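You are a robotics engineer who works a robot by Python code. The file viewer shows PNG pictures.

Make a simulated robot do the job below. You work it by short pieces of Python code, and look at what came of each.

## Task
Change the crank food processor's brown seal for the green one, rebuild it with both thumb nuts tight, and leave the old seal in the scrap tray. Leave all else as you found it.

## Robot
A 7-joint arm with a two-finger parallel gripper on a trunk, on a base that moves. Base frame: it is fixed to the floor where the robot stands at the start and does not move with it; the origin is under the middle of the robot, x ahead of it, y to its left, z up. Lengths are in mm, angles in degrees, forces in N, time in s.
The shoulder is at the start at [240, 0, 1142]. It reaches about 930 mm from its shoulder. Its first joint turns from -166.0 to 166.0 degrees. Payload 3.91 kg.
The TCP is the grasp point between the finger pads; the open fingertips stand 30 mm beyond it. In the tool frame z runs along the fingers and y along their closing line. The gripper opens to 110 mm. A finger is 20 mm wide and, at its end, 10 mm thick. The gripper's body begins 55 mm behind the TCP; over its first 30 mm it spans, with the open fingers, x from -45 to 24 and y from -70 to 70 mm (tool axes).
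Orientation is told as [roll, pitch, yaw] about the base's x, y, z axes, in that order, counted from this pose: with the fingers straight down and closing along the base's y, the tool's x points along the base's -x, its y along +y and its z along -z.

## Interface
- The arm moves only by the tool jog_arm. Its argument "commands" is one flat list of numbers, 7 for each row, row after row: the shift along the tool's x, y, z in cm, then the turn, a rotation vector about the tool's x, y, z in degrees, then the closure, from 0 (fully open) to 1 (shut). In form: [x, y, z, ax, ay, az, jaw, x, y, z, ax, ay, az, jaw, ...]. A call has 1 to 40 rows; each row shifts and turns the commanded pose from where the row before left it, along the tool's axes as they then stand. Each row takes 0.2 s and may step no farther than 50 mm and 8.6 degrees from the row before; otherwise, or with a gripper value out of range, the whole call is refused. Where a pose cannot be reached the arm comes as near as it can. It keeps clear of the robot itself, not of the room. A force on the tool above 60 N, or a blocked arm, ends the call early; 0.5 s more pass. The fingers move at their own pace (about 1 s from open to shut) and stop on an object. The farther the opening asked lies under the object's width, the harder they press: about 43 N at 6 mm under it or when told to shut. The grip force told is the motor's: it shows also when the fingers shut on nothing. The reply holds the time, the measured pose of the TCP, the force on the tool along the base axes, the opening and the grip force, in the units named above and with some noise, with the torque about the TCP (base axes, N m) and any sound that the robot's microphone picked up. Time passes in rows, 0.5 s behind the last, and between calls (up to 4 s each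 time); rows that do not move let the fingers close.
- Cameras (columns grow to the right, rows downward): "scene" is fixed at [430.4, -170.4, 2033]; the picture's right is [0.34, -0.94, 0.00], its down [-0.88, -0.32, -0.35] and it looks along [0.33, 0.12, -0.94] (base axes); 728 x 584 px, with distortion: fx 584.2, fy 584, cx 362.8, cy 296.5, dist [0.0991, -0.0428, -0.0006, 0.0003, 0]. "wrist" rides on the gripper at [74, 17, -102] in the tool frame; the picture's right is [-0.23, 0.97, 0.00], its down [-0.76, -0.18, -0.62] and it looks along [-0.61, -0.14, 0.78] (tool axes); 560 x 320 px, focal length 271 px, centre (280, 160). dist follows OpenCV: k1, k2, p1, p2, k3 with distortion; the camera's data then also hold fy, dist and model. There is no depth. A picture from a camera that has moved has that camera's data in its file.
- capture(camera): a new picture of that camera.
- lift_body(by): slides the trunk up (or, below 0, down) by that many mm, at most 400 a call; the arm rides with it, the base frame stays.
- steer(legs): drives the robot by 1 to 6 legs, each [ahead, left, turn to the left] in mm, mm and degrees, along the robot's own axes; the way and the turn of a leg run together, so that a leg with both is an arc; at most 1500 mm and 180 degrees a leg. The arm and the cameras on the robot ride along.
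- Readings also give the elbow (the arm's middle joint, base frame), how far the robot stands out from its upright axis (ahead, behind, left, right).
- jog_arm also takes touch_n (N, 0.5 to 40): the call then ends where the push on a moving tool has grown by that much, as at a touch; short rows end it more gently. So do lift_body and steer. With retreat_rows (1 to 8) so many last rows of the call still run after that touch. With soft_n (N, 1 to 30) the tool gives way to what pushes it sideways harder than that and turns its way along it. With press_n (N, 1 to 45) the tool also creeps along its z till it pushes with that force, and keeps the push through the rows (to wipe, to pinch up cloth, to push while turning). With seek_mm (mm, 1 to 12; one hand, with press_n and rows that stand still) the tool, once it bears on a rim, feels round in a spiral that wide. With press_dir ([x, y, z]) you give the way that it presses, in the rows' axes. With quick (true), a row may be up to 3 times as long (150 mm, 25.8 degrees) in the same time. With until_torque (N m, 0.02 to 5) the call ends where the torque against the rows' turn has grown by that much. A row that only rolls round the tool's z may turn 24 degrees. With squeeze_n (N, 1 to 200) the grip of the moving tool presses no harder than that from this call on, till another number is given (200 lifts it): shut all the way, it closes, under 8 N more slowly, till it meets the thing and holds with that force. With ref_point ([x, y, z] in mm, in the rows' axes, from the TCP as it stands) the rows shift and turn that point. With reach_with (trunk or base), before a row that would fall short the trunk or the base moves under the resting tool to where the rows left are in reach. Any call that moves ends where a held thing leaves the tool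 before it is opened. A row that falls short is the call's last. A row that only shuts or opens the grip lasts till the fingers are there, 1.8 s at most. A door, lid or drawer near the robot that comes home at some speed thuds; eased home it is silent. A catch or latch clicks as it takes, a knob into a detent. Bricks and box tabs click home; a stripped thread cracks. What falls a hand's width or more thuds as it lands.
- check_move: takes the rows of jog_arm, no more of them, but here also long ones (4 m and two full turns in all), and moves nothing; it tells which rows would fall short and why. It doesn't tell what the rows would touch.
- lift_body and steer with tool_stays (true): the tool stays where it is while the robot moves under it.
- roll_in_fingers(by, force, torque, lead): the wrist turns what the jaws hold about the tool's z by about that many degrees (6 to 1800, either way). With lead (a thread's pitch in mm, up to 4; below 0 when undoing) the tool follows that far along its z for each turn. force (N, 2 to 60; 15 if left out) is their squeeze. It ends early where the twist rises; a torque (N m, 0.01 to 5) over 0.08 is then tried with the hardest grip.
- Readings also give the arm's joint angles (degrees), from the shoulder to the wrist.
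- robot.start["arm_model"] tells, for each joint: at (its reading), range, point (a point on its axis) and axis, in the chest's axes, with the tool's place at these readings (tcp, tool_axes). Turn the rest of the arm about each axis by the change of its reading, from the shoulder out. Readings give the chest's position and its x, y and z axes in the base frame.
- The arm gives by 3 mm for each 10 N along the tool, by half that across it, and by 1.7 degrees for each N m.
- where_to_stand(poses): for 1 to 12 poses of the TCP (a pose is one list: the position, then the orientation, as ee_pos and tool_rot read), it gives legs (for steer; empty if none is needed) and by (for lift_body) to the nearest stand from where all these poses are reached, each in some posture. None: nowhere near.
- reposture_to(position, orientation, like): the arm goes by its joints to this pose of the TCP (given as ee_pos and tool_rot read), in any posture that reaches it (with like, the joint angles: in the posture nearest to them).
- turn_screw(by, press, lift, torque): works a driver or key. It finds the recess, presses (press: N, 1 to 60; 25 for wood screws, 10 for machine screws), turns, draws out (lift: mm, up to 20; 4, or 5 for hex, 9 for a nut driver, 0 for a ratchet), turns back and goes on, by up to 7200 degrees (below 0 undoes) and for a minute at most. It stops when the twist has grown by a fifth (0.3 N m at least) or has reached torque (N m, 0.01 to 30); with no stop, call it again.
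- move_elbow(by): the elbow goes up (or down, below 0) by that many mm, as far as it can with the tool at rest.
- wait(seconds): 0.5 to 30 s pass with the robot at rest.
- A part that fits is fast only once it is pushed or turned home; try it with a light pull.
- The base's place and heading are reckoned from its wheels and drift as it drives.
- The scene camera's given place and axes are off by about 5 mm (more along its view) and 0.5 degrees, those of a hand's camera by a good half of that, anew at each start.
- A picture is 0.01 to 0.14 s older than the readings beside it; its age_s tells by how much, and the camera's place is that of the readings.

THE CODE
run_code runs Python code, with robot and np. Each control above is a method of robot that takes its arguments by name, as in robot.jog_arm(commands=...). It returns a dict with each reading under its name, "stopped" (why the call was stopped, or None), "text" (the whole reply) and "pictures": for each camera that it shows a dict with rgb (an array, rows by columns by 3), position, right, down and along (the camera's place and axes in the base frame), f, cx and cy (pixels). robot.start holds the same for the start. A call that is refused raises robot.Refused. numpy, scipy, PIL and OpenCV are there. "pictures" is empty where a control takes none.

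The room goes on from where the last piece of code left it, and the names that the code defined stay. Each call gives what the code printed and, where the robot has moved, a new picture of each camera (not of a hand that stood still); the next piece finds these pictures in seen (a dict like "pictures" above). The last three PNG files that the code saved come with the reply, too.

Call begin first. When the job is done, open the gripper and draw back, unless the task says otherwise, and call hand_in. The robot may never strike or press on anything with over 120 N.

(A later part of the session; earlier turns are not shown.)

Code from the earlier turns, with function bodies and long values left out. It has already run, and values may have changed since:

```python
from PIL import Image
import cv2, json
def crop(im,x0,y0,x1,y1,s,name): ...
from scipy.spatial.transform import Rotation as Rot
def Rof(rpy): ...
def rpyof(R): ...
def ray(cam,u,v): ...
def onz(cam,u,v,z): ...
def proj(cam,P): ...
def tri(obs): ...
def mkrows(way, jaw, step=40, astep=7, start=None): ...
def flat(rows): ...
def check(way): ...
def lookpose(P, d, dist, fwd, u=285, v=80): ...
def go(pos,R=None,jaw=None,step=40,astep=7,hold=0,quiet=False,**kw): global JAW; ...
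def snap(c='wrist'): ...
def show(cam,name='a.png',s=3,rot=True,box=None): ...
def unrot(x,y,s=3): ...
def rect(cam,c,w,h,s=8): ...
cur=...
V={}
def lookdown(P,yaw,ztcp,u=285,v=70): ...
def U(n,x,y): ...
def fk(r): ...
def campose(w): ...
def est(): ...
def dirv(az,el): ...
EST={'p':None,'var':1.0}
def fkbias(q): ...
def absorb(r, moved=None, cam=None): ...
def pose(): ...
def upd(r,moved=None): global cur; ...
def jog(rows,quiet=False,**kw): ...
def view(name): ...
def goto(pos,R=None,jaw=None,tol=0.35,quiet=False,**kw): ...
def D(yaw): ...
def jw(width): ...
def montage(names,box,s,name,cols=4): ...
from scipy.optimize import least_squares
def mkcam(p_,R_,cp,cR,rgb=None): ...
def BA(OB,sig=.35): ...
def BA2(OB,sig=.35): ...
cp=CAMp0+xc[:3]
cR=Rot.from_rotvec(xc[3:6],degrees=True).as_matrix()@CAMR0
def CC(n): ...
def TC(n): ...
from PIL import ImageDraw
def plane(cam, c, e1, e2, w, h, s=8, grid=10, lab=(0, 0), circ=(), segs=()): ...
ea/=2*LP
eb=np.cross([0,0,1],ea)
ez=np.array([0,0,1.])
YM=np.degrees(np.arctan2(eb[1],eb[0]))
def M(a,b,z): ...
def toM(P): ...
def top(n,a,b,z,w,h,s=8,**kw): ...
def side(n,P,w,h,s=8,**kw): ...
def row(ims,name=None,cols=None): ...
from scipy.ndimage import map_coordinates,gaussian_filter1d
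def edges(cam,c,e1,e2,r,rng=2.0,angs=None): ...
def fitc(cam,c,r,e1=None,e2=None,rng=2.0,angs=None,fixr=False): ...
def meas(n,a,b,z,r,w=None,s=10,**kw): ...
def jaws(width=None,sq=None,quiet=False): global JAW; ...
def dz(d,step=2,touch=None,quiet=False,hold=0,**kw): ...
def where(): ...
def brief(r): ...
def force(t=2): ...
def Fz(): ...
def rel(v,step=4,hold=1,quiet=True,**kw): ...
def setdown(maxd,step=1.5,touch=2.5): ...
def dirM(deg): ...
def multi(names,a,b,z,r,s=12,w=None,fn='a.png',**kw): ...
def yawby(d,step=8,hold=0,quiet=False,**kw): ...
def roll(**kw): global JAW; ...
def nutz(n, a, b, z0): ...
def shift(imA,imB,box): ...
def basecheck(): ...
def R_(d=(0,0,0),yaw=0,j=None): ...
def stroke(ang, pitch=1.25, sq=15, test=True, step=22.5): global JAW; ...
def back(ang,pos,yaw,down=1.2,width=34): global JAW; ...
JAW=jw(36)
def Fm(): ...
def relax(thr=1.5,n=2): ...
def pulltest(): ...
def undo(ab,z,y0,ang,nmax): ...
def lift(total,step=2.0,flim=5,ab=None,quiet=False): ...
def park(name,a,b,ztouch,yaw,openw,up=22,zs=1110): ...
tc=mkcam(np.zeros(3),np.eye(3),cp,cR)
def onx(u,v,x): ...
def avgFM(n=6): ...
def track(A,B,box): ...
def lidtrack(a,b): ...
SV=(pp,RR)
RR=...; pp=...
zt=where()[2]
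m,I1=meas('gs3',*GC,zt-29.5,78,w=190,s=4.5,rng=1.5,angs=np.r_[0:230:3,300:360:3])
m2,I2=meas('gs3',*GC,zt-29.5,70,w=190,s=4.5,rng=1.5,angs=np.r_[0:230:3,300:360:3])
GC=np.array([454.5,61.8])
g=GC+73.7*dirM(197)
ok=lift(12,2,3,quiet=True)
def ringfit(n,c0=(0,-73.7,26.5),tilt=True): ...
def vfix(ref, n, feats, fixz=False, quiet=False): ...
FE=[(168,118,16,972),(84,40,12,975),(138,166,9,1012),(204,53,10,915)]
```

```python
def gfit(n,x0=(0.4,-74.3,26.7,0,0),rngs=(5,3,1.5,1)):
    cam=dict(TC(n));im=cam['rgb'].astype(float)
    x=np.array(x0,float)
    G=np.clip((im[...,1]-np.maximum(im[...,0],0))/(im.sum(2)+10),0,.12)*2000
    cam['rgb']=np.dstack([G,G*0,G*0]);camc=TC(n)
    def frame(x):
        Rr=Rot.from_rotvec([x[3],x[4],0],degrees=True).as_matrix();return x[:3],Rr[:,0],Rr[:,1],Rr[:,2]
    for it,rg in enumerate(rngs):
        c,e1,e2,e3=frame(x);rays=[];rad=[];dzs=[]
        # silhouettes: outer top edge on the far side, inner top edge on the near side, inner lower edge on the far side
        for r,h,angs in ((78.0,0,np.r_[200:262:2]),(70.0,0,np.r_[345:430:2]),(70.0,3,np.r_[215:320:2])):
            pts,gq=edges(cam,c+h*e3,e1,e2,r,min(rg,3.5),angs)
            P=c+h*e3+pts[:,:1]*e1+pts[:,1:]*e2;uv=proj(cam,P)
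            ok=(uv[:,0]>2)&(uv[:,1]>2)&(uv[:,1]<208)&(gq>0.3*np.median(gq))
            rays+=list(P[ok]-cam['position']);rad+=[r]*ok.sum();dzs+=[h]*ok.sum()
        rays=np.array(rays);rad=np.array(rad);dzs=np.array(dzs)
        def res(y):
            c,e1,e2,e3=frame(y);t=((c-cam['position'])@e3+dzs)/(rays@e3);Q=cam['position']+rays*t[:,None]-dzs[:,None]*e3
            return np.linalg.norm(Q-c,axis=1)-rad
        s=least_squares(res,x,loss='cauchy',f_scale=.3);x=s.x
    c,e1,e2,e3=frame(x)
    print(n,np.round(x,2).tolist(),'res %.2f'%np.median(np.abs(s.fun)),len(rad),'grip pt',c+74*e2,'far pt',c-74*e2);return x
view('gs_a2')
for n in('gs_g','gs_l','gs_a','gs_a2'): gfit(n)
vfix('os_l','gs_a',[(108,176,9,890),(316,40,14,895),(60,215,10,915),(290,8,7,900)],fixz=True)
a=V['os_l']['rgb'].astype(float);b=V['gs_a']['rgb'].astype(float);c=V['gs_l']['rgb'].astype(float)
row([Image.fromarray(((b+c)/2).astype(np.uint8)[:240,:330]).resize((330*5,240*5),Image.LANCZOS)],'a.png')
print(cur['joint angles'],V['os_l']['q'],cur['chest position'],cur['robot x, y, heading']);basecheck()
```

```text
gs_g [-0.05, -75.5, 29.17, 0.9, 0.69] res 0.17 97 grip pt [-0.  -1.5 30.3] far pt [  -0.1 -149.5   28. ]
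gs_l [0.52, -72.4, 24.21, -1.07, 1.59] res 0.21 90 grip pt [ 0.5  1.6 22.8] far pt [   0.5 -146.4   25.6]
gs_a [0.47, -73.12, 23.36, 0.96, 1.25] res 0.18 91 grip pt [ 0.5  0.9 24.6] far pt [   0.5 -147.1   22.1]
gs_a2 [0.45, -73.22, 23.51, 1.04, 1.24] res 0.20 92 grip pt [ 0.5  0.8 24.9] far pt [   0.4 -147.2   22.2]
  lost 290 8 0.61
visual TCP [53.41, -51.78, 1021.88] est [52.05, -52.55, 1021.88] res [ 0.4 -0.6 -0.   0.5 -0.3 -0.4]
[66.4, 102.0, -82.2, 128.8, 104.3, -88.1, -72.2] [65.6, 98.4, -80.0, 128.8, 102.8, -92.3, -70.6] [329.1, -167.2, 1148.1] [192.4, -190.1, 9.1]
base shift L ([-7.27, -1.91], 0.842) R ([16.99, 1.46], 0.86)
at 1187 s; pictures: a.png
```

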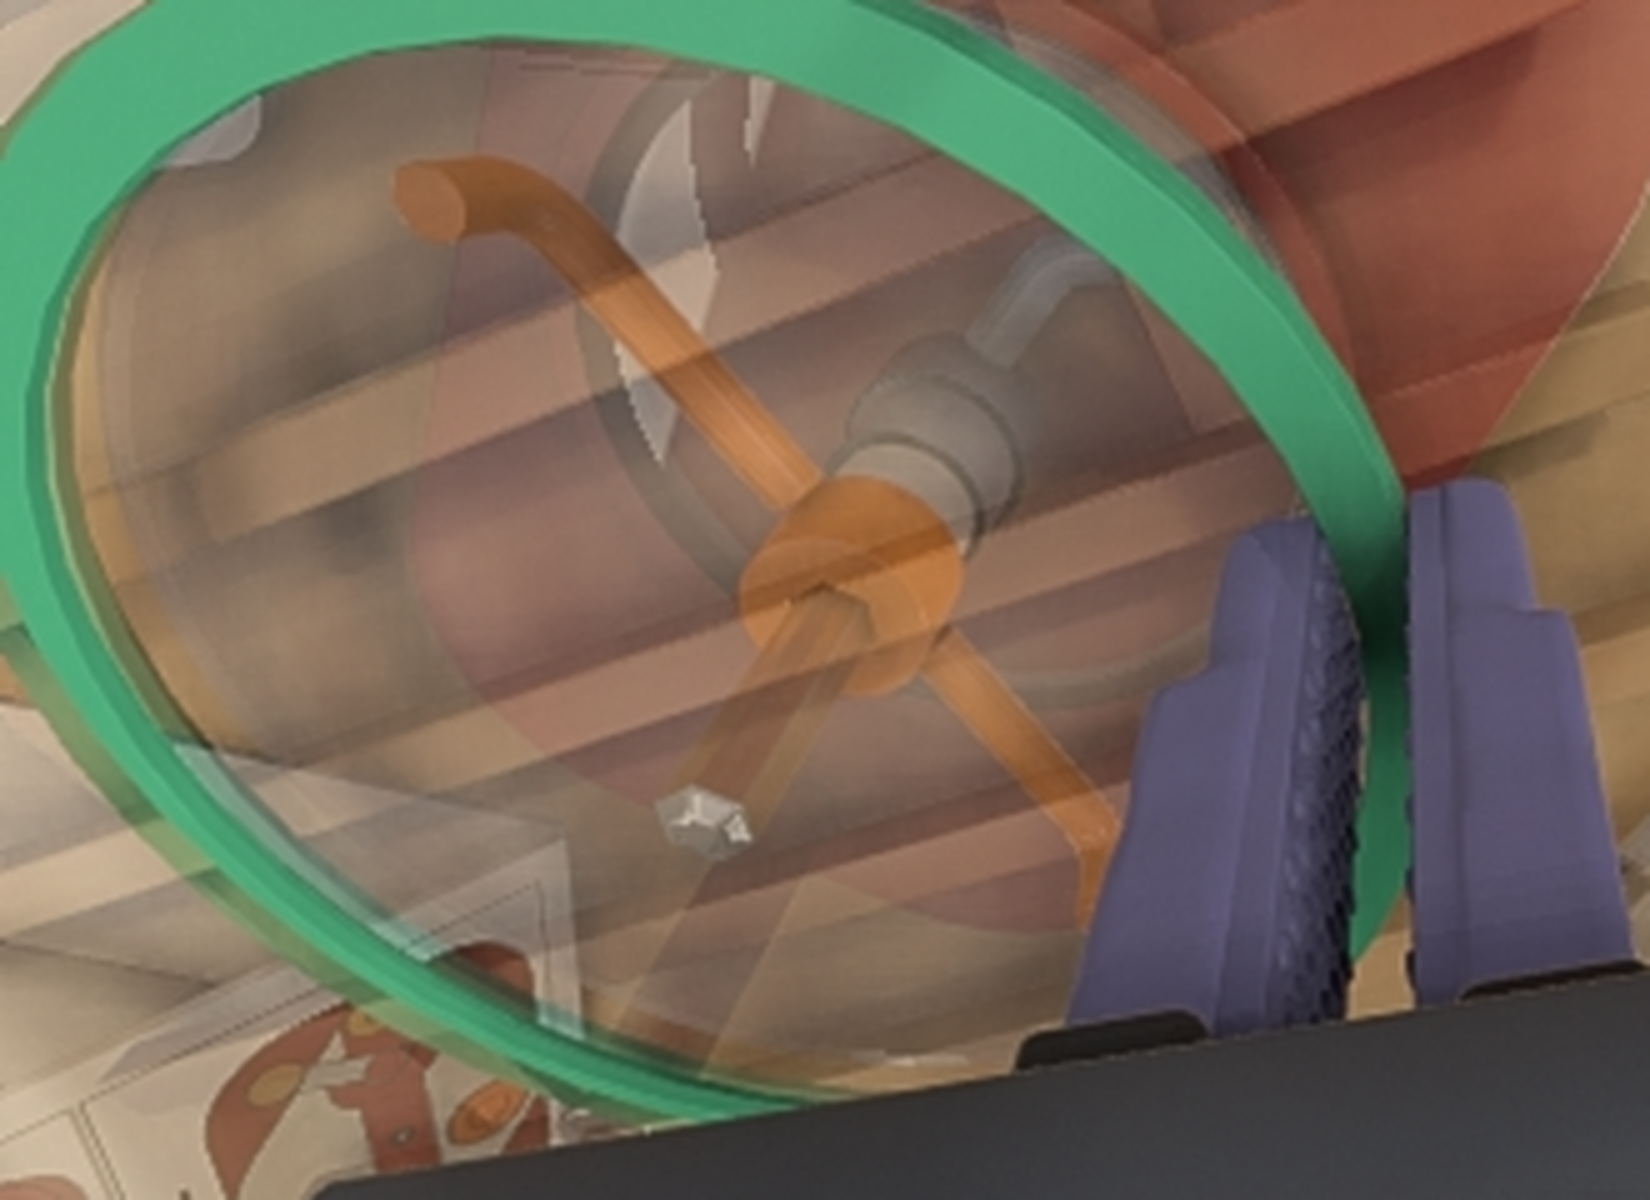

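```python
def gfit(n,gp=(0.4,-0.3,27.0),rngs=(3.5,3,1.5,1),brown=False):
    cam=dict(TC(n));im=cam['rgb'].astype(float);x=np.zeros(3)
    if not brown:
        G=np.clip((im[...,1]-im[...,0])/(im.sum(2)+10),-.02,.14)*2000;cam['rgb']=np.dstack([G,G*0,G*0])
    def frame(x):
        Rr=Rot.from_rotvec(x,degrees=True).as_matrix();return np.array(gp)-74*Rr[:,1],Rr[:,0],Rr[:,1],Rr[:,2]
    for it,rg in enumerate(rngs):
        c,e1,e2,e3=frame(x);rays=[];rad=[];dzs=[]
        for r,h,angs in ((78.0,0,np.r_[200:262:2]),(70.0,0,np.r_[345:430:2]),(70.0,3,np.r_[215:320:2])):
            pts,gq=edges(cam,c+h*e3,e1,e2,r,rg,angs)
            P=c+h*e3+pts[:,:1]*e1+pts[:,1:]*e2;uv=proj(cam,P)
            ok=(uv[:,0]>2)&(uv[:,1]>2)&(uv[:,1]<208)&(gq>0.3*np.median(gq))
            rays+=list(P[ok]-cam['position']);rad+=[r]*ok.sum();dzs+=[h]*ok.sum()
        rays=np.array(rays);rad=np.array(rad);dzs=np.array(dzs)
        def res(y):
            c,e1,e2,e3=frame(y);t=((c-cam['position'])@e3+dzs)/(rays@e3);Q=cam['position']+rays*t[:,None]-dzs[:,None]*e3
            return np.linalg.norm(Q-c,axis=1)-rad
        s=least_squares(res,x,loss='cauchy',f_scale=.3);x=s.x
    print(n,'rot',np.round(x,2).tolist(),'centre',np.round(frame(x)[0],2).tolist(),'res %.2f'%np.median(np.abs(s.fun)));return x
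for n in('gs_g','gs_l','gs_a','gs_a2'): gfit(n)
def vmatch(ref,n,feats):
    cr=CC(ref);cn=CC(n);Ps=[];uvs=[]
    for u,v,h,z in feats:
        P=onz(cr,u,v,z);X,Y=np.meshgrid(np.arange(-h-6,h+7.),np.arange(-h-6,h+7.))
        d=cr['along']+((u+X.ravel()-cr['cx'])/cr['f'])[:,None]*cr['right']+((v+Y.ravel()-cr['cy'])/cr['f'])[:,None]*cr['down']
        Q=cr['position']+d*((z-cr['position'][2])/d[:,2])[:,None];uv=proj(cn,Q).astype(np.float32)
        B=cv2.remap(cn['rgb'],uv[:,0].reshape(X.shape),uv[:,1].reshape(X.shape),cv2.INTER_CUBIC,borderMode=cv2.BORDER_REPLICATE)
        A=cr['rgb'][v-h:v+h+1,u-h:u+h+1]
        mt=cv2.matchTemplate(B.astype(np.float32),A.astype(np.float32),cv2.TM_CCOEFF_NORMED);j,i=np.unravel_index(mt.argmax(),mt.shape)
        if not(0<i<12 and 0<j<12) or mt.max()<.7: print('  lost',u,v,round(float(mt.max()),2));continue
        sx=i-6+.5*(mt[j,i-1]-mt[j,i+1])/(mt[j,i-1]-2*mt[j,i]+mt[j,i+1]);sy=j-6+.5*(mt[j-1,i]-mt[j+1,i])/(mt[j-1,i]-2*mt[j,i]+mt[j+1,i])
        Ps.append(P);uvs.append(proj(cn,onz(cr,u+sx,v+sy,z)))
    return np.array(Ps),np.array(uvs)
def vfix6(ref,n,feats,zs=1.0):
    Ps,uvs=vmatch(ref,n,feats);w=V[n]
    def res(x):
        c=mkcam(w['p']+x[:3],Rot.from_rotvec(x[3:],degrees=True).as_matrix()@w['R'],cp,cR)
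        return np.r_[(proj(c,Ps)-uvs).ravel()/.25,x[:2]/3,x[2]/zs,x[3:]/.3]
    s=least_squares(res,np.zeros(6),loss='soft_l1');m=toM(w['p']+s.x[:3])
    print('visual TCP',np.round(m,2).tolist(),'est',np.round(toM(w['p']),2).tolist(),'drot',np.round(s.x[3:],2).tolist(),'res',np.round(s.fun[:-6]*.25,1));return m
FE2=FE+[(108,176,9,890),(316,40,14,895),(60,215,10,915),(404,114,14,20),(461,53,14,20),(418,10,9,886),(92,227,6,915)]
vfix6('os_l','gs_a',FE2);vfix6('os_l','gs_a2',FE2);vfix6('os_l','os_g',FE2)
print([ (np.round(toM(V[n]['ee']),1),np.round(toM(campose(V[n])[0]),1)) for n in('os_g','os_l','gs_a')])
```

```text
gs_g rot [-0.04, 1.08, -0.15] centre [0.21, -74.3, 27.06] res 0.23
gs_l rot [0.02, 0.93, -0.11] centre [0.26, -74.3, 26.97] res 0.27
gs_a rot [1.57, 0.95, 0.04] centre [0.44, -74.27, 24.97] res 0.19
gs_a2 rot [1.57, 0.94, 0.04] centre [0.43, -74.27, 24.97] res 0.20
  lost 92 227 0.55
visual TCP [53.36, -52.07, 1021.27] est [52.05, -52.55, 1021.88] drot [-0.02, -0.0, -0.13] res [-0.  -0.1  0.   0.1 -0.  -0.   1.6 -1.8  0.2 -0.  -0.3  0.4 -0.4  0.3  0.2 -0.1 -0.  -0.1  0.   0.1]
  lost 92 227 0.55
visual TCP [53.35, -52.07, 1021.26] est [52.05, -52.55, 1021.88] drot [-0.02, -0.0, -0.13] res [-0.  -0.1  0.   0.  -0.  -0.   1.6 -1.8  0.2 -0.  -0.3  0.4 -0.4  0.3  0.2 -0.1 -0.  -0.1  0.   0.1]
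visual TCP [51.92, -52.74, 1012.58] est [51.99, -52.52, 1012.64] drot [0.03, -0.02, -0.01] res [ 0.1 -0.1 -0.4  0.1  0.1 -0.1  0.1  0.2 -0.2 -0.1  0.   0.   0.  -0.2 -0.   0.   0.   0.  -0.  -0.   0.   0.2]
[(array([  51.7,  -52.5, 1012.3]), array([  51.5,  -51.8, 1013.7])), (array([  50.5,  -52.9, 1018.2]), array([  52.8,  -52.5, 1018.5])), (array([  52.4,  -52.7, 1021.5]), array([  52.7,  -51.4, 1020.3]))]
at 1187 s; pictures: none, as the robot has not moved
```

```python
jog([[0,0,0,-0.75,0,0,JAW]]*2+[R_()]*2,ref_point=[0,0,27]);rel((-1.4,-0.65,0),hold=2)
def ringpos(n,ref='os_l',fe=None):
    x=gfit(n);m=vfix6(ref,n,fe or FE3);Rr=V[n]['R']@Rot.from_rotvec(x,degrees=True).as_matrix()
    c=M(*m)+V[n]['R']@np.array([.4,-.3,27])-74*Rr[:,1];print('ring centre',np.round(toM(c),2).tolist(),'normal',np.round(np.degrees([-Rr[:,2]@ea,-Rr[:,2]@eb]),2).tolist());return toM(c)
FE3=[f for f in FE2 if f[:2] not in((204,53),(92,227))]
c0=toM(M(51.92,-52.74,1012.58)+V['os_g']['R']@np.array([.4,-74.2,27]));print('old seal centre',np.round(c0,2).tolist())
view('gs_b');c=ringpos('gs_b')
```

```text
M [51.3, -51.4, 1022.0] rot [1.2, -0.3, 144.0] F [-0.1, -0.3, -0.3] Fm [0.65, -0.01, -0.28] Mo [0.0, 0.01, 0.02] w 8.2 gf 25.5  
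old seal centre [0.19, 0.52, 985.71]
gs_b rot [1.57, 0.95, 0.05] centre [0.45, -74.27, 24.97] res 0.20
visual TCP [50.91, -51.7, 1022.38] est [49.79, -52.26, 1022.24] drot [-0.0, 0.04, -0.14] res [-0.  -0.2  0.2  0.  -0.2  0.1  0.1  0.   0.5 -1.5 -0.1  0.1 -0.  -0.   0.  -0.1 -0.2  0.4]
ring centre [-0.8, 0.86, 995.86] normal [-0.2, -0.72]
at 1189 s; pictures: scene, wrist
```

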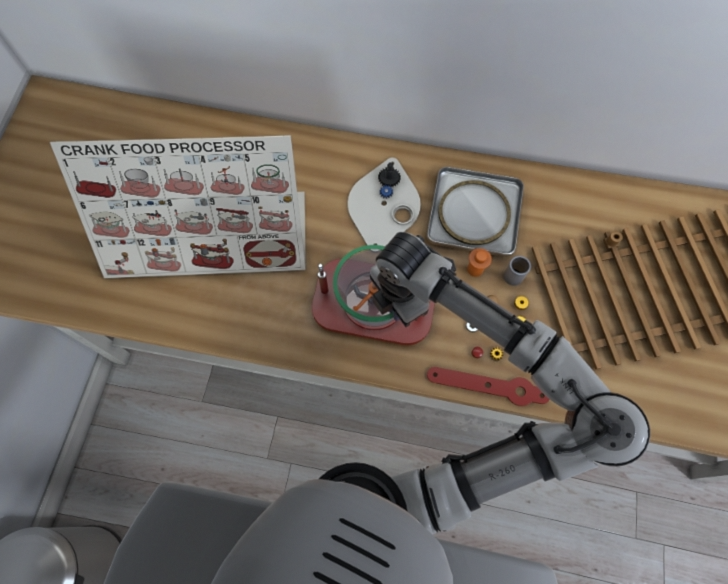

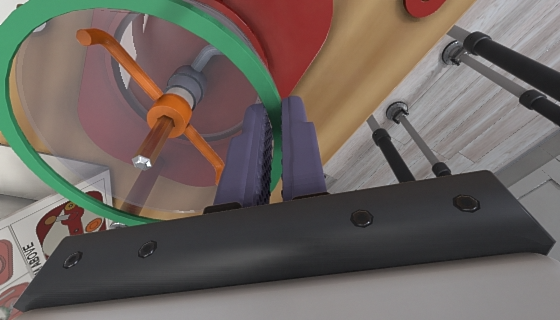

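```python
rel((c0[0]-c[0],c0[1]-c[1],-2.3),hold=2);view('gs_c');c=ringpos('gs_c')
if np.linalg.norm((c-c0)[:2])>0.45:
    rel((c0[0]-c[0],c0[1]-c[1],0),hold=2);view('gs_c');c=ringpos('gs_c')
for i in range(10):
    rel((0,0,-1),hold=3,quiet=False)
    if np.linalg.norm(Fm())>1.8: break
view('gs_d');c=ringpos('gs_d')
```

```text
gs_c rot [1.57, 0.97, 0.04] centre [0.44, -74.27, 24.97] res 0.20
visual TCP [52.12, -52.42, 1020.2] est [50.96, -52.7, 1020.07] drot [0.01, 0.03, -0.1] res [-0.1 -0.   0.1  0.1 -0.1 -0.   0.1 -0.1  0.3 -0.8 -0.1  0.1 -0.  -0.   0.   0.  -0.1  0.2]
ring centre [0.4, 0.14, 993.67] normal [-0.22, -0.74]
M [51.2, -52.6, 1019.2] rot [1.2, -0.3, 144.0] F [0.8, 0.0, 0.4] Fm [-0.06, -0.04, 0.02] Mo [-0.03, 0.0, 0.0] w 8.2 gf 25.3  
M [50.5, -53.1, 1018.9] rot [1.2, -0.3, 144.0] F [0.7, -0.6, 3.4] Fm [-0.1, -0.33, 2.47] Mo [-0.05, -0.08, -0.02] w 8.2 gf 25.2  
gs_d rot [1.76, 1.11, 0.07] centre [0.47, -74.27, 24.73] res 0.18
visual TCP [51.46, -52.47, 1018.51] est [50.48, -53.08, 1018.94] drot [-0.08, -0.11, -0.08] res [-0.   0.   0.1 -0.  -0.   0.1 -0.1  0.  -0.  -0.   0.1 -0.1 -0.1  0.1  0.1  0.  -0.  -0.1]
ring centre [-0.23, 0.11, 992.23] normal [-0.19, -0.97]
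at 1191 s; pictures: scene, wrist
```

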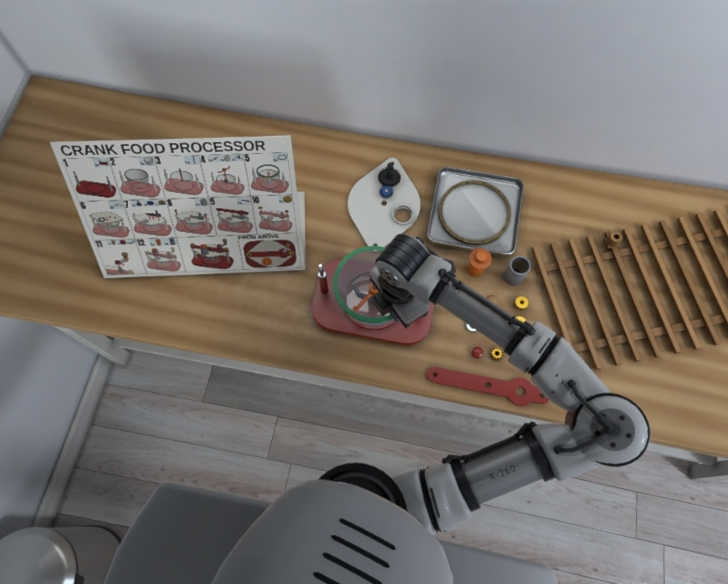

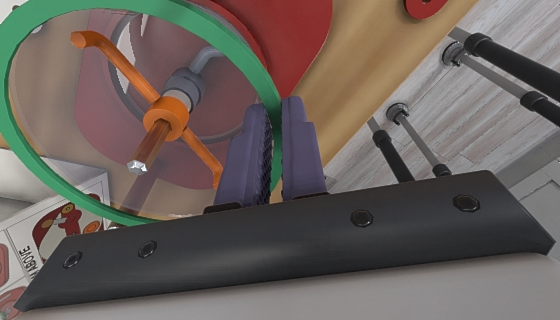

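```python
def contact(Fb,Mb,n=6):
    F1,M1=avgFM(n);dF=F1-Fb;dM=(M1-Mb)*1000;rw=np.array([-dM[1],dM[0],0])/dF[2];m=toM(EST['p']+rw)
    print('dF',np.round(dF,2).tolist(),'dM',np.round(dM).tolist(),'contact at',np.round(m[:2],1).tolist());return m[:2]
F1,M1=avgFM(8);rel((0,0,2.5),hold=2);Fb,Mb=avgFM(8)
dF=F1-Fb;dM=(M1-Mb)*1000;rw=np.array([-dM[1],dM[0],0])/dF[2];k=toM(EST['p']+rw)[:2];print(dF,dM,k)
view('gs_e');c=ringpos('gs_e')
tgt=np.array([-0.23,0.11])+0.9*k/np.linalg.norm(k);print(tgt)
rel((tgt[0]-c[0],tgt[1]-c[1],0),hold=2);view('gs_e');c=ringpos('gs_e')
for i in range(12):
    rel((0,0,-0.8),hold=3,quiet=False)
    if np.linalg.norm(Fm()-Fb)>1.5: break
view('gs_f');c=ringpos('gs_f');contact(Fb,Mb)
```

```text
[ 0.2 -0.3  2.6] [-47.5 -85.  -11.3] [ 74.1 -23.6]
gs_e rot [-0.42, 1.57, -0.11] centre [0.26, -74.3, 27.54] res 0.10
visual TCP [51.74, -52.48, 1019.85] est [50.71, -53.07, 1020.72] drot [-0.04, -0.04, -0.01] res [ 0.1 -0.   0.1  0.  -0.  -0.1  0.   0.  -0.1  0.1 -0.4  0.   0.  -0.1  0.2 -0.   0.  -0.1]
ring centre [-0.04, -0.03, 990.75] normal [-1.96, 0.33]
[ 0.6 -0.2]
gs_e rot [1.8, 1.16, 0.07] centre [0.46, -74.26, 24.67] res 0.18
visual TCP [52.63, -52.34, 1020.8] est [51.46, -52.97, 1020.99] drot [-0.04, -0.03, -0.04] res [-0.  -0.1  0.  -0.1  0.  -0.1  0.2  0.  -0.2  0.2 -0.3  0.3  0.  -0.2  0.1 -0.1  0.1  0.2]
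ring centre [0.99, 0.29, 994.57] normal [-0.12, -0.96]
M [51.5, -53.0, 1020.0] rot [1.2, -0.4, 143.9] F [0.8, 0.2, -0.4] Fm [0.08, 0.1, 0.04] Mo [-0.01, 0.01, 0.02] w 8.2 gf 25.3  
M [51.8, -53.0, 1018.8] rot [1.2, -0.4, 143.9] F [0.4, -0.4, -0.4] Fm [-0.16, -0.21, -0.33] Mo [-0.02, 0.05, -0.02] w 8.2 gf 25.8  
M [52.0, -53.3, 1017.7] rot [1.1, -0.4, 143.9] F [0.3, -0.3, -0.6] Fm [0.62, -0.05, 0.01] Mo [0.02, -0.02, -0.05] w 8.2 gf 25.5  
M [52.1, -53.3, 1017.0] rot [1.1, -0.4, 144.0] F [-0.3, -0.1, 0.3] Fm [0.37, -0.13, 0.33] Mo [-0.01, 0.02, -0.03] w 8.2 gf 25.4  
M [52.0, -53.3, 1016.4] rot [1.2, -0.3, 144.0] F [0.6, -1.0, 0.5] Fm [0.18, 0.03, -0.07] Mo [-0.01, -0.01, -0.03] w 8.2 gf 25.4  
M [52.1, -53.3, 1015.4] rot [1.2, -0.3, 144.0] F [-0.5, 0.0, -0.1] Fm [0.1, -0.05, -0.43] Mo [0.0, 0.02, -0.03] w 8.2 gf 25.9  
M [52.1, -53.4, 1014.7] rot [1.2, -0.3, 144.0] F [0.4, -0.4, -1.0] Fm [0.03, 0.01, 0.11] Mo [-0.03, 0.0, -0.02] w 8.2 gf 25.0  
M [52.1, -53.3, 1013.9] rot [1.2, -0.3, 144.0] F [-0.8, -0.3, -0.3] Fm [-0.12, 0.2, -0.43] Mo [-0.03, 0.02, 0.0] w 8.2 gf 25.6  
M [52.2, -53.3, 1013.1] rot [1.2, -0.3, 144.0] F [0.4, -0.9, 0.1] Fm [0.25, 0.03, 0.54] Mo [0.0, -0.01, 0.0] w 8.2 gf 25.8  
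M [52.1, -53.3, 1012.5] rot [1.2, -0.3, 144.0] F [0.8, -0.5, 2.2] Fm [0.17, -0.22, 2.71] Mo [-0.04, -0.02, 0.0] w 8.2 gf 24.9  
gs_f rot [-1.21, 0.62, -0.39] centre [-0.1, -74.28, 28.57] res 0.17
visual TCP [52.85, -52.82, 1012.74] est [52.06, -53.33, 1012.54] drot [-0.05, -0.03, -0.14] res [ 0.1 -0.2 -0.3  0.2  0.1 -0.2  0.   0.2 -0.1  0.7  0.  -0.1 -0.   0.  -0.1 -0.1  0.4  0. ]
ring centre [0.78, -0.7, 982.62] normal [-1.93, 1.48]
dF [0.21, 0.13, 2.89] dM [7.0, -35.0, -25.0] contact at [51.5, -40.9]
at 1213 s; pictures: scene, wrist
```

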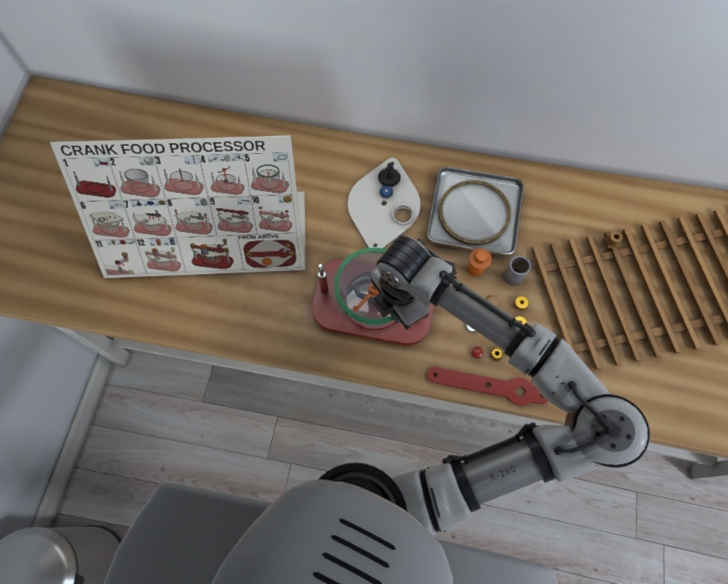

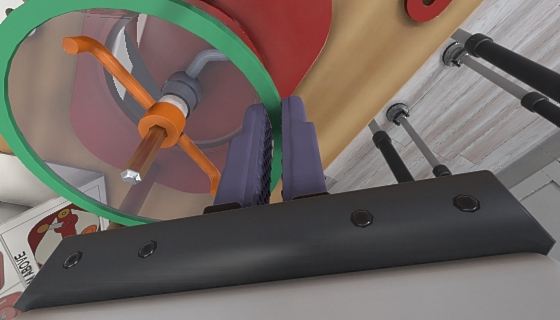

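```python
rel((0,0,0.4),hold=1);jaws(18);dz(25,step=4);view('gs_r')
goto(M(52,-52.6,1120),D(YM+134.5),quiet=True,jaw=0)
pp,RR=lookdown(M(0,0,987),YM+90,1130,v=85);goto(pp,RR,quiet=True);view('bw_g')
go(SV[0]+[0,0,90],SV[1],quiet=True);goto(*SV);view('sv_new')
row([side('sv_old',M(0,0,980),190,60,9,grid=5),side('sv_new',M(0,0,980),190,60,9,grid=5)],'a.png',1)
row([top('bw1',0,0,987,190,190,4.6,circ=[(0,0,78),(0,0,70)]),top('bw_g',0,0,987,190,190,4.6,circ=[(0,0,78),(0,0,70)])],'b.png')
```

```text
M [52.1, -53.2, 1012.7] rot [1.4, -0.4, 144.0] F [1.0, 0.1, 0.2] Fm [0.0, -0.29, 0.99] Mo [0.0, 0.0, 0.03] w 18.6 gf 0.0  
M [52.9, -53.5, 1038.1] rot [1.4, -0.4, 144.0] F [-0.4, -0.1, 0.9] Fm  Mo [0.0, -0.01, 0.0] w 18.6 gf 0.1  
M [130.5, -91.1, 1040.7] rot [4.9, -55.6, 59.3] F [-0.9, -0.4, 0.4] Fm  Mo [0.02, 0.0, -0.02] w 109.9 gf 0.1
at 1229 s; pictures: scene, wrist, a.png, b.png
```

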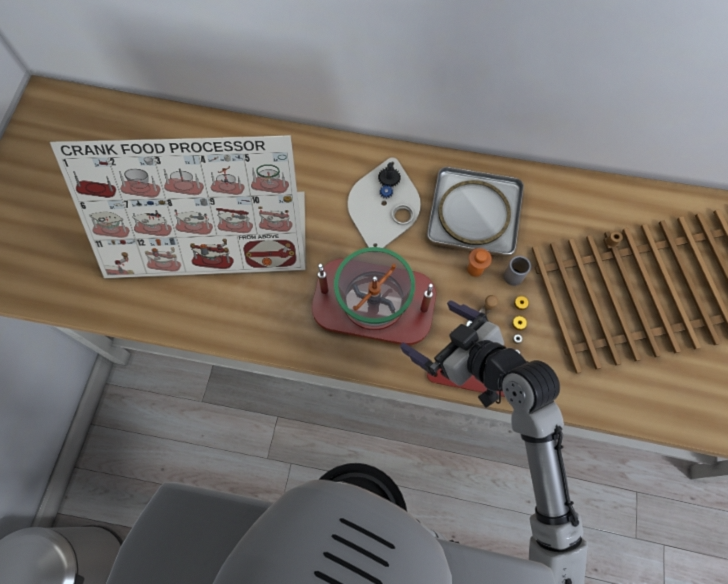

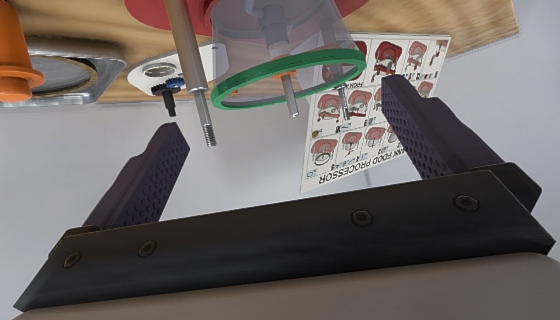

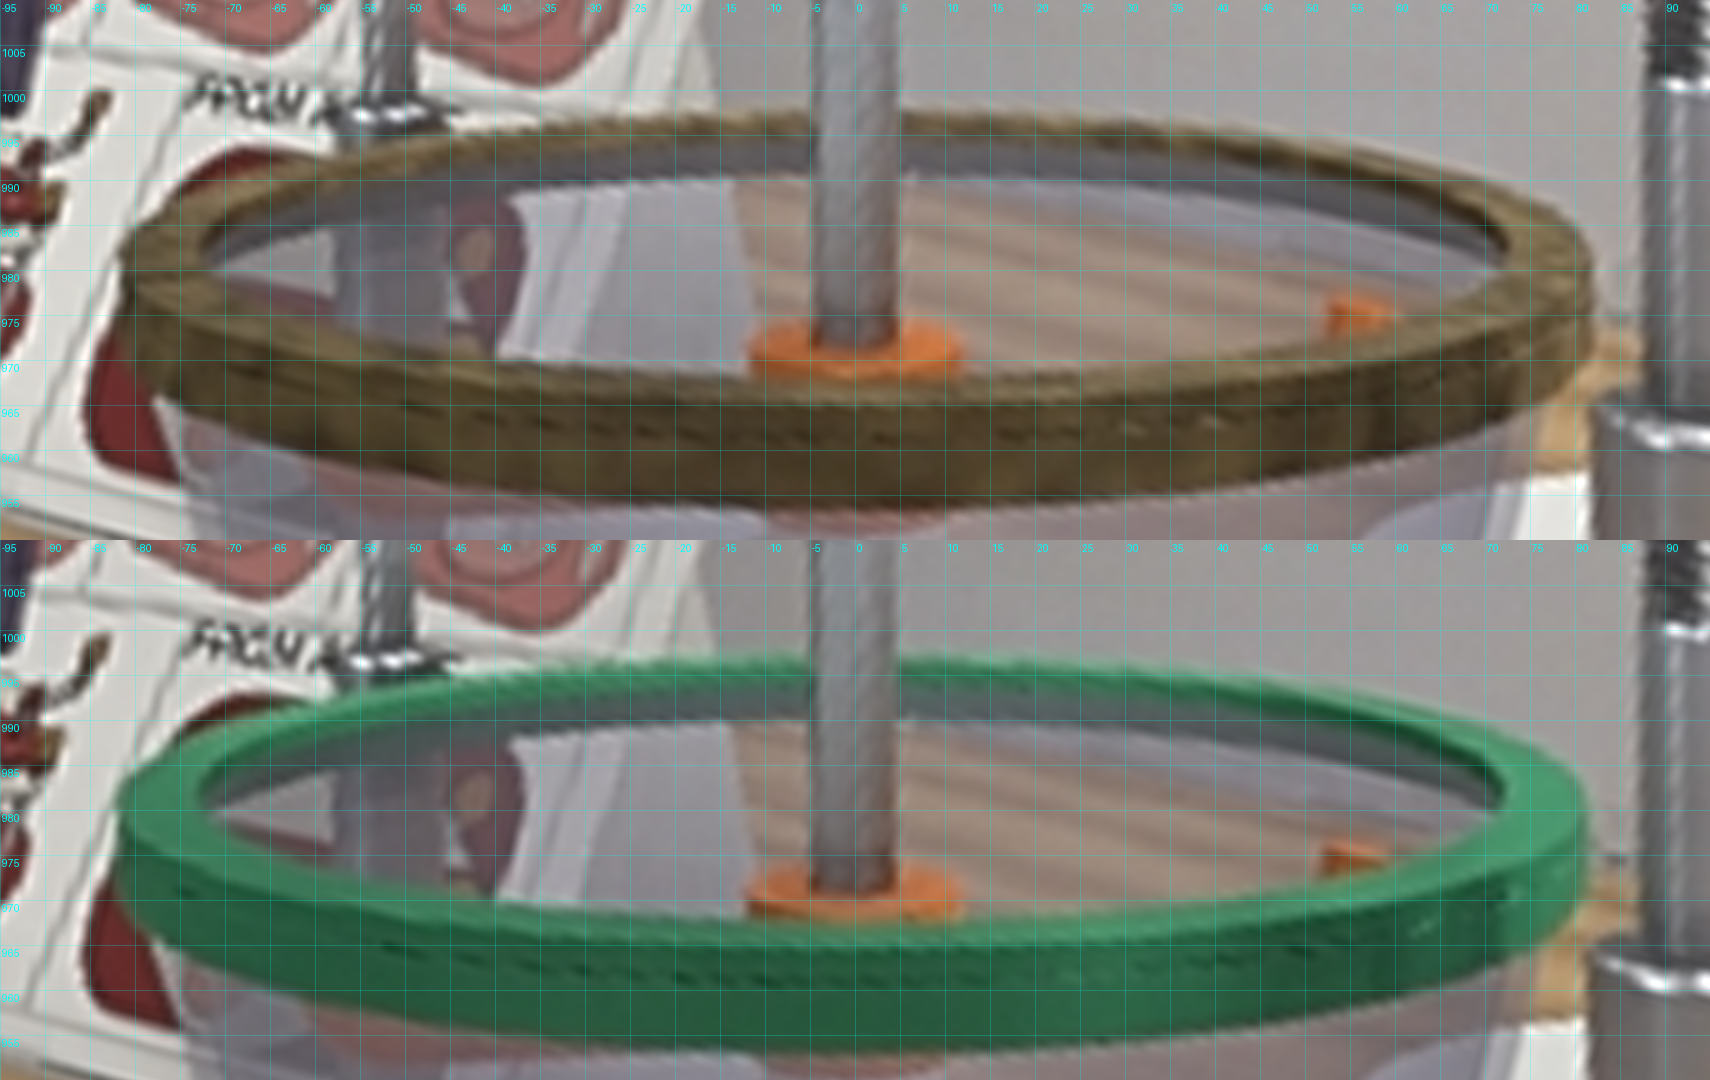

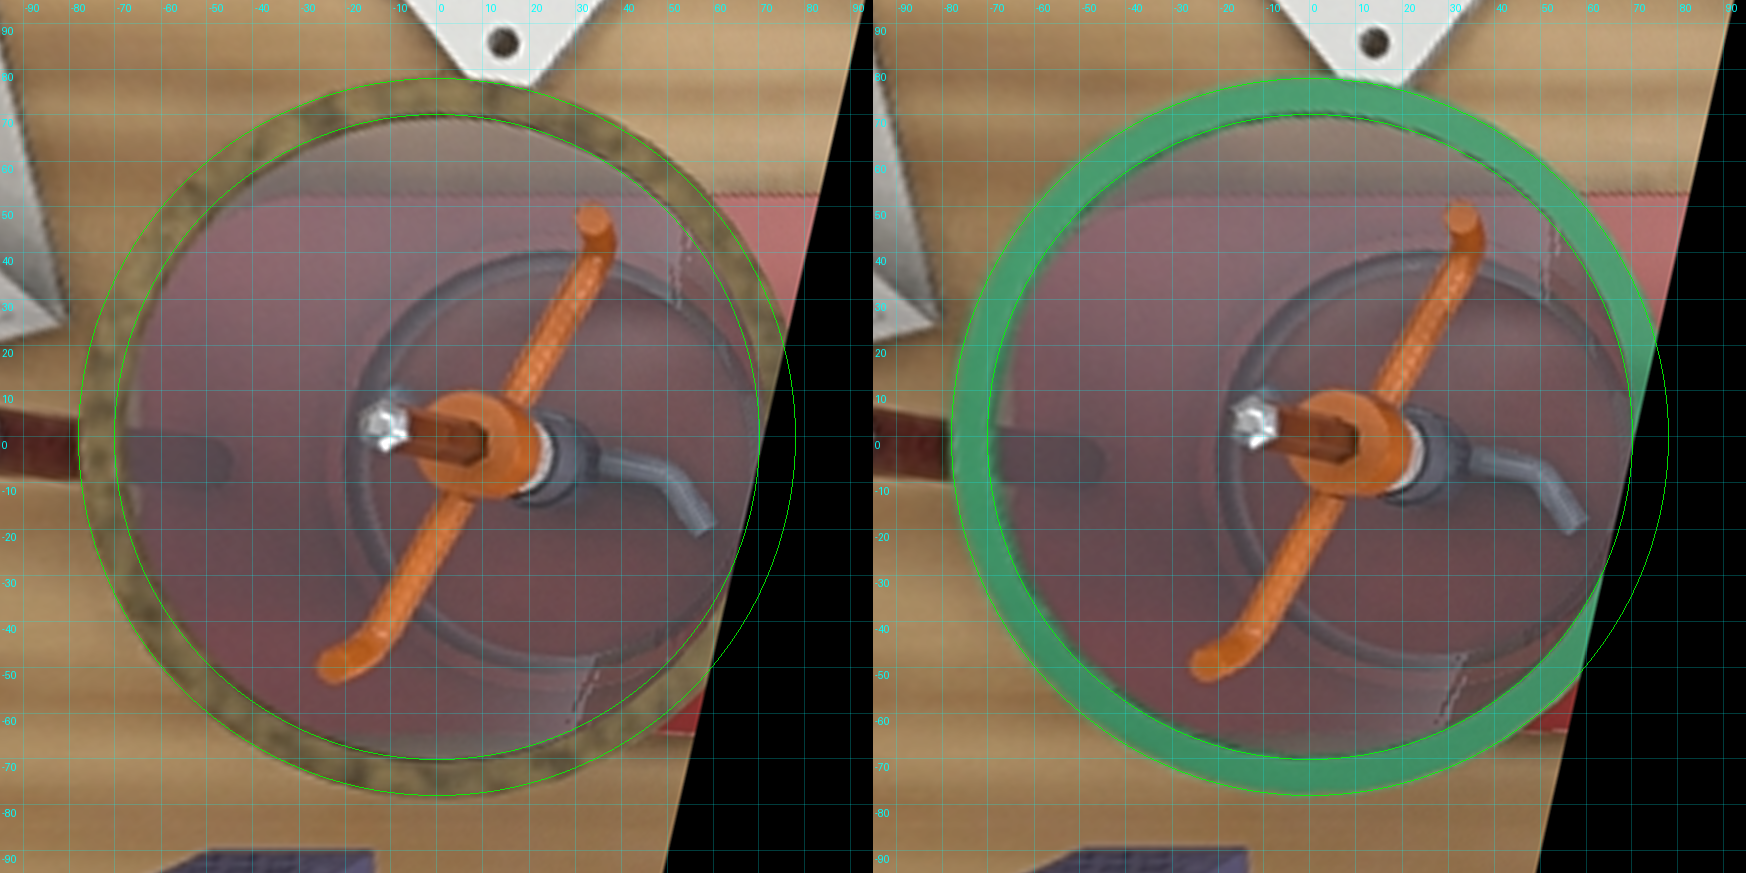

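```python
def edgefit(cam,pts,nrms,T0,rngs=(2.5,1.5,1.0),mask=None,free=(0,1,2),draw=None,s=3):
    # pts,nrms in part frame (z up). T0=(R,t) part->cam's frame. solves for shift x,y, turn about z (and z, tilts if free)
    im=cam['rgb'].astype(float);x=np.zeros(6);R0_,t0=T0
    def Tf(x): return R0_@Rot.from_rotvec([x[4],x[5],x[2]],degrees=True).as_matrix(),t0+R0_@np.array([x[0],x[1],x[3]])
    for rg in rngs:
        R,t=Tf(x);rr=np.arange(-rg-1,rg+1.01,.1)
        P=(pts[:,None,:]+rr[None,:,None]*nrms[:,None,:])@R.T+t;uv=proj(cam,P.reshape(-1,3))
        pr=np.stack([map_coordinates(im[...,k],[uv[:,1],uv[:,0]],order=3,mode='nearest') for k in range(3)],-1).reshape(len(pts),len(rr),3)
        g=np.linalg.norm(gaussian_filter1d(pr,2.5,axis=1,order=1),axis=2)[:,10:-10];i=g.argmax(1)
        uv=uv.reshape(len(pts),len(rr),2);e=uv[np.arange(len(pts)),i+10]
        ok=(i>0)&(i<g.shape[1]-1)&(uv.min((1,2))>0)&(uv[:,:,0].max(1)<559)&(g.max(1)>1.2)
        if mask is not None: ok&=mask[np.clip(e[:,1].round().astype(int),0,319),np.clip(e[:,0].round().astype(int),0,559)]
        d=cam['along']+((e[ok,0]-cam['cx'])/cam['f'])[:,None]*cam['right']+((e[ok,1]-cam['cy'])/cam['f'])[:,None]*cam['down']
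        def res(y):
            xx=x.copy();xx[list(free)]=y;R,t=Tf(xx);o=R.T@(cam['position']-t);dd=d@R
            Q=o+dd*((pts[ok,2]-o[2])/dd[:,2])[:,None];return ((Q-pts[ok])*nrms[ok]).sum(1)
        so=least_squares(res,x[list(free)],loss='cauchy',f_scale=.25);x[list(free)]=so.x
    R,t=Tf(x)
    if draw is not None:
        I=Image.fromarray(cam['rgb'][:240,:]).resize((560*s,240*s),Image.LANCZOS);dr=ImageDraw.Draw(I)
        for (u,v),k in zip(proj(cam,pts@R.T+t),ok):
            if k: dr.ellipse([(u+.5)*s-1,(v+.5)*s-1,(u+.5)*s+1,(v+.5)*s+1],fill=(255,0,255))
        draw.append(I)
    return x,(R,t),float(np.median(np.abs(so.fun))),int(ok.sum())
def handmask(gw):
    m=np.ones((320,560),np.uint8);cv2.fillPoly(m,[np.array([[0,300],[55,226],[495,166],[560,150],[560,320],[0,320]])],0)
    for sg in(1,-1):
        for z0,z1,th in((30.5,0,11.3),(3,-56,16.5)):
            c=np.array([[x,sg*(gw/2+y),z] for x in(10.5,-10.5) for y in(0,th) for z in(z0,z1)])
            cv2.fillConvexPoly(m,cv2.convexHull(proj(tc,c).round().astype(np.int32)),0)
    return cv2.erode(m,np.ones((5,5),np.uint8),borderValue=1)>0
def arc(c,r,a0,a1,z,step=2.0):
    a=np.radians(np.arange(a0,a1,np.degrees(step/r)));n=np.c_[np.cos(a),np.sin(a),0*a];return n*r+[c[0],c[1],z],n
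def seg(p,q,z,step=2.0):
    p=np.array(p,float);q=np.array(q,float);L=np.linalg.norm(q-p);u=(q-p)/L;t=np.arange(0,L,step)[:,None]
    return np.c_[p+t*u,np.full(len(t),z)],np.tile([u[1],-u[0],0],(len(t),1))
def cat(l): return np.vstack([a for a,b in l]),np.vstack([b for a,b in l])
def silh(pts,nrms,T,cam,th):
    o=T[0].T@(cam['position']-T[1]);pts=pts.copy();pts[((o-pts)*nrms).sum(1)>0,2]-=th;return pts
RL=81.;al=np.degrees(np.arccos((RL-16)/105))
def u2(a): return np.array([np.cos(np.radians(a)),np.sin(np.radians(a))])
Lp,Ln=cat([arc((0,0),RL,al,180-al,0),arc((0,0),RL,180+al,360-al,0),arc((105,0),16,-al,al,0),arc((-105,0),16,180-al,180+al,0),
  seg(u2(al)*16+[105,0],u2(al)*RL,0),seg(u2(180-al)*RL,u2(180-al)*16-[105,0],0),seg(u2(180+al)*16-[105,0],u2(180+al)*RL,0),seg(u2(-al)*RL,u2(-al)*16+[105,0],0)])
RM=np.c_[ea,eb,ez]
def lidfit(n,T0,world=False,free=(0,1,2),draw=None,rngs=(2.5,1.5,1.0)):
    cam=CC(n) if world else TC(n)
    c1=arc((-21.6,-46),21.7,0,360,5,1.5)
    pts=np.vstack([silh(Lp,Ln,T0,cam,6),c1[0]]);nr=np.vstack([Ln,c1[1]])
    x,T,e,k=edgefit(cam,pts,nr,T0,mask=handmask(V[n]['gw']),free=free,draw=draw,rngs=rngs);print(n,np.round(x,2).tolist(),'res %.2f'%e,k);return x,T
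w=V['ld_g'];TL0=(w['R'].T@RM,w['R'].T@(M(0,0,993)-w['p']))
dr=[]
for n in('ld_g','ld_l3','ld_l4','ld_m','ld_m2','ld_d'): lidfit(n,TL0,draw=dr)
row([dr[2],dr[4]],'a.png',1)
go(SV[0]+[0,0,90],SV[1],quiet=True)
goto(M(100,50,1120),D(YM+100),quiet=True,jaw=jw(55))
goto(M(24.9,213,1100),D(YM+145.2),quiet=True)
goto(M(24.9,213,930),D(YM+145.2),step=15);view('ld_p')
```

```text
ld_g [-0.73, 0.73, -0.27, 0.0, 0.0, 0.0] res 0.09 142
ld_l3 [-0.73, 0.73, -0.28, 0.0, 0.0, 0.0] res 0.11 144
ld_l4 [-0.74, 0.76, -0.23, 0.0, 0.0, 0.0] res 0.12 134
ld_m [-0.85, 0.8, -0.23, 0.0, 0.0, 0.0] res 0.13 140
ld_m2 [-0.82, 0.79, -0.26, 0.0, 0.0, 0.0] res 0.14 139
ld_d [-2.56, 1.64, 1.93, 0.0, 0.0, 0.0] res 0.18 133
M [25.3, 212.8, 929.8] rot [-0.2, 0.2, 154.3] F [-0.2, -0.2, 0.2] Fm  Mo [0.01, 0.01, -0.01] w 55.0 gf 0.0
at 1244 s; pictures: scene, wrist, a.png
```

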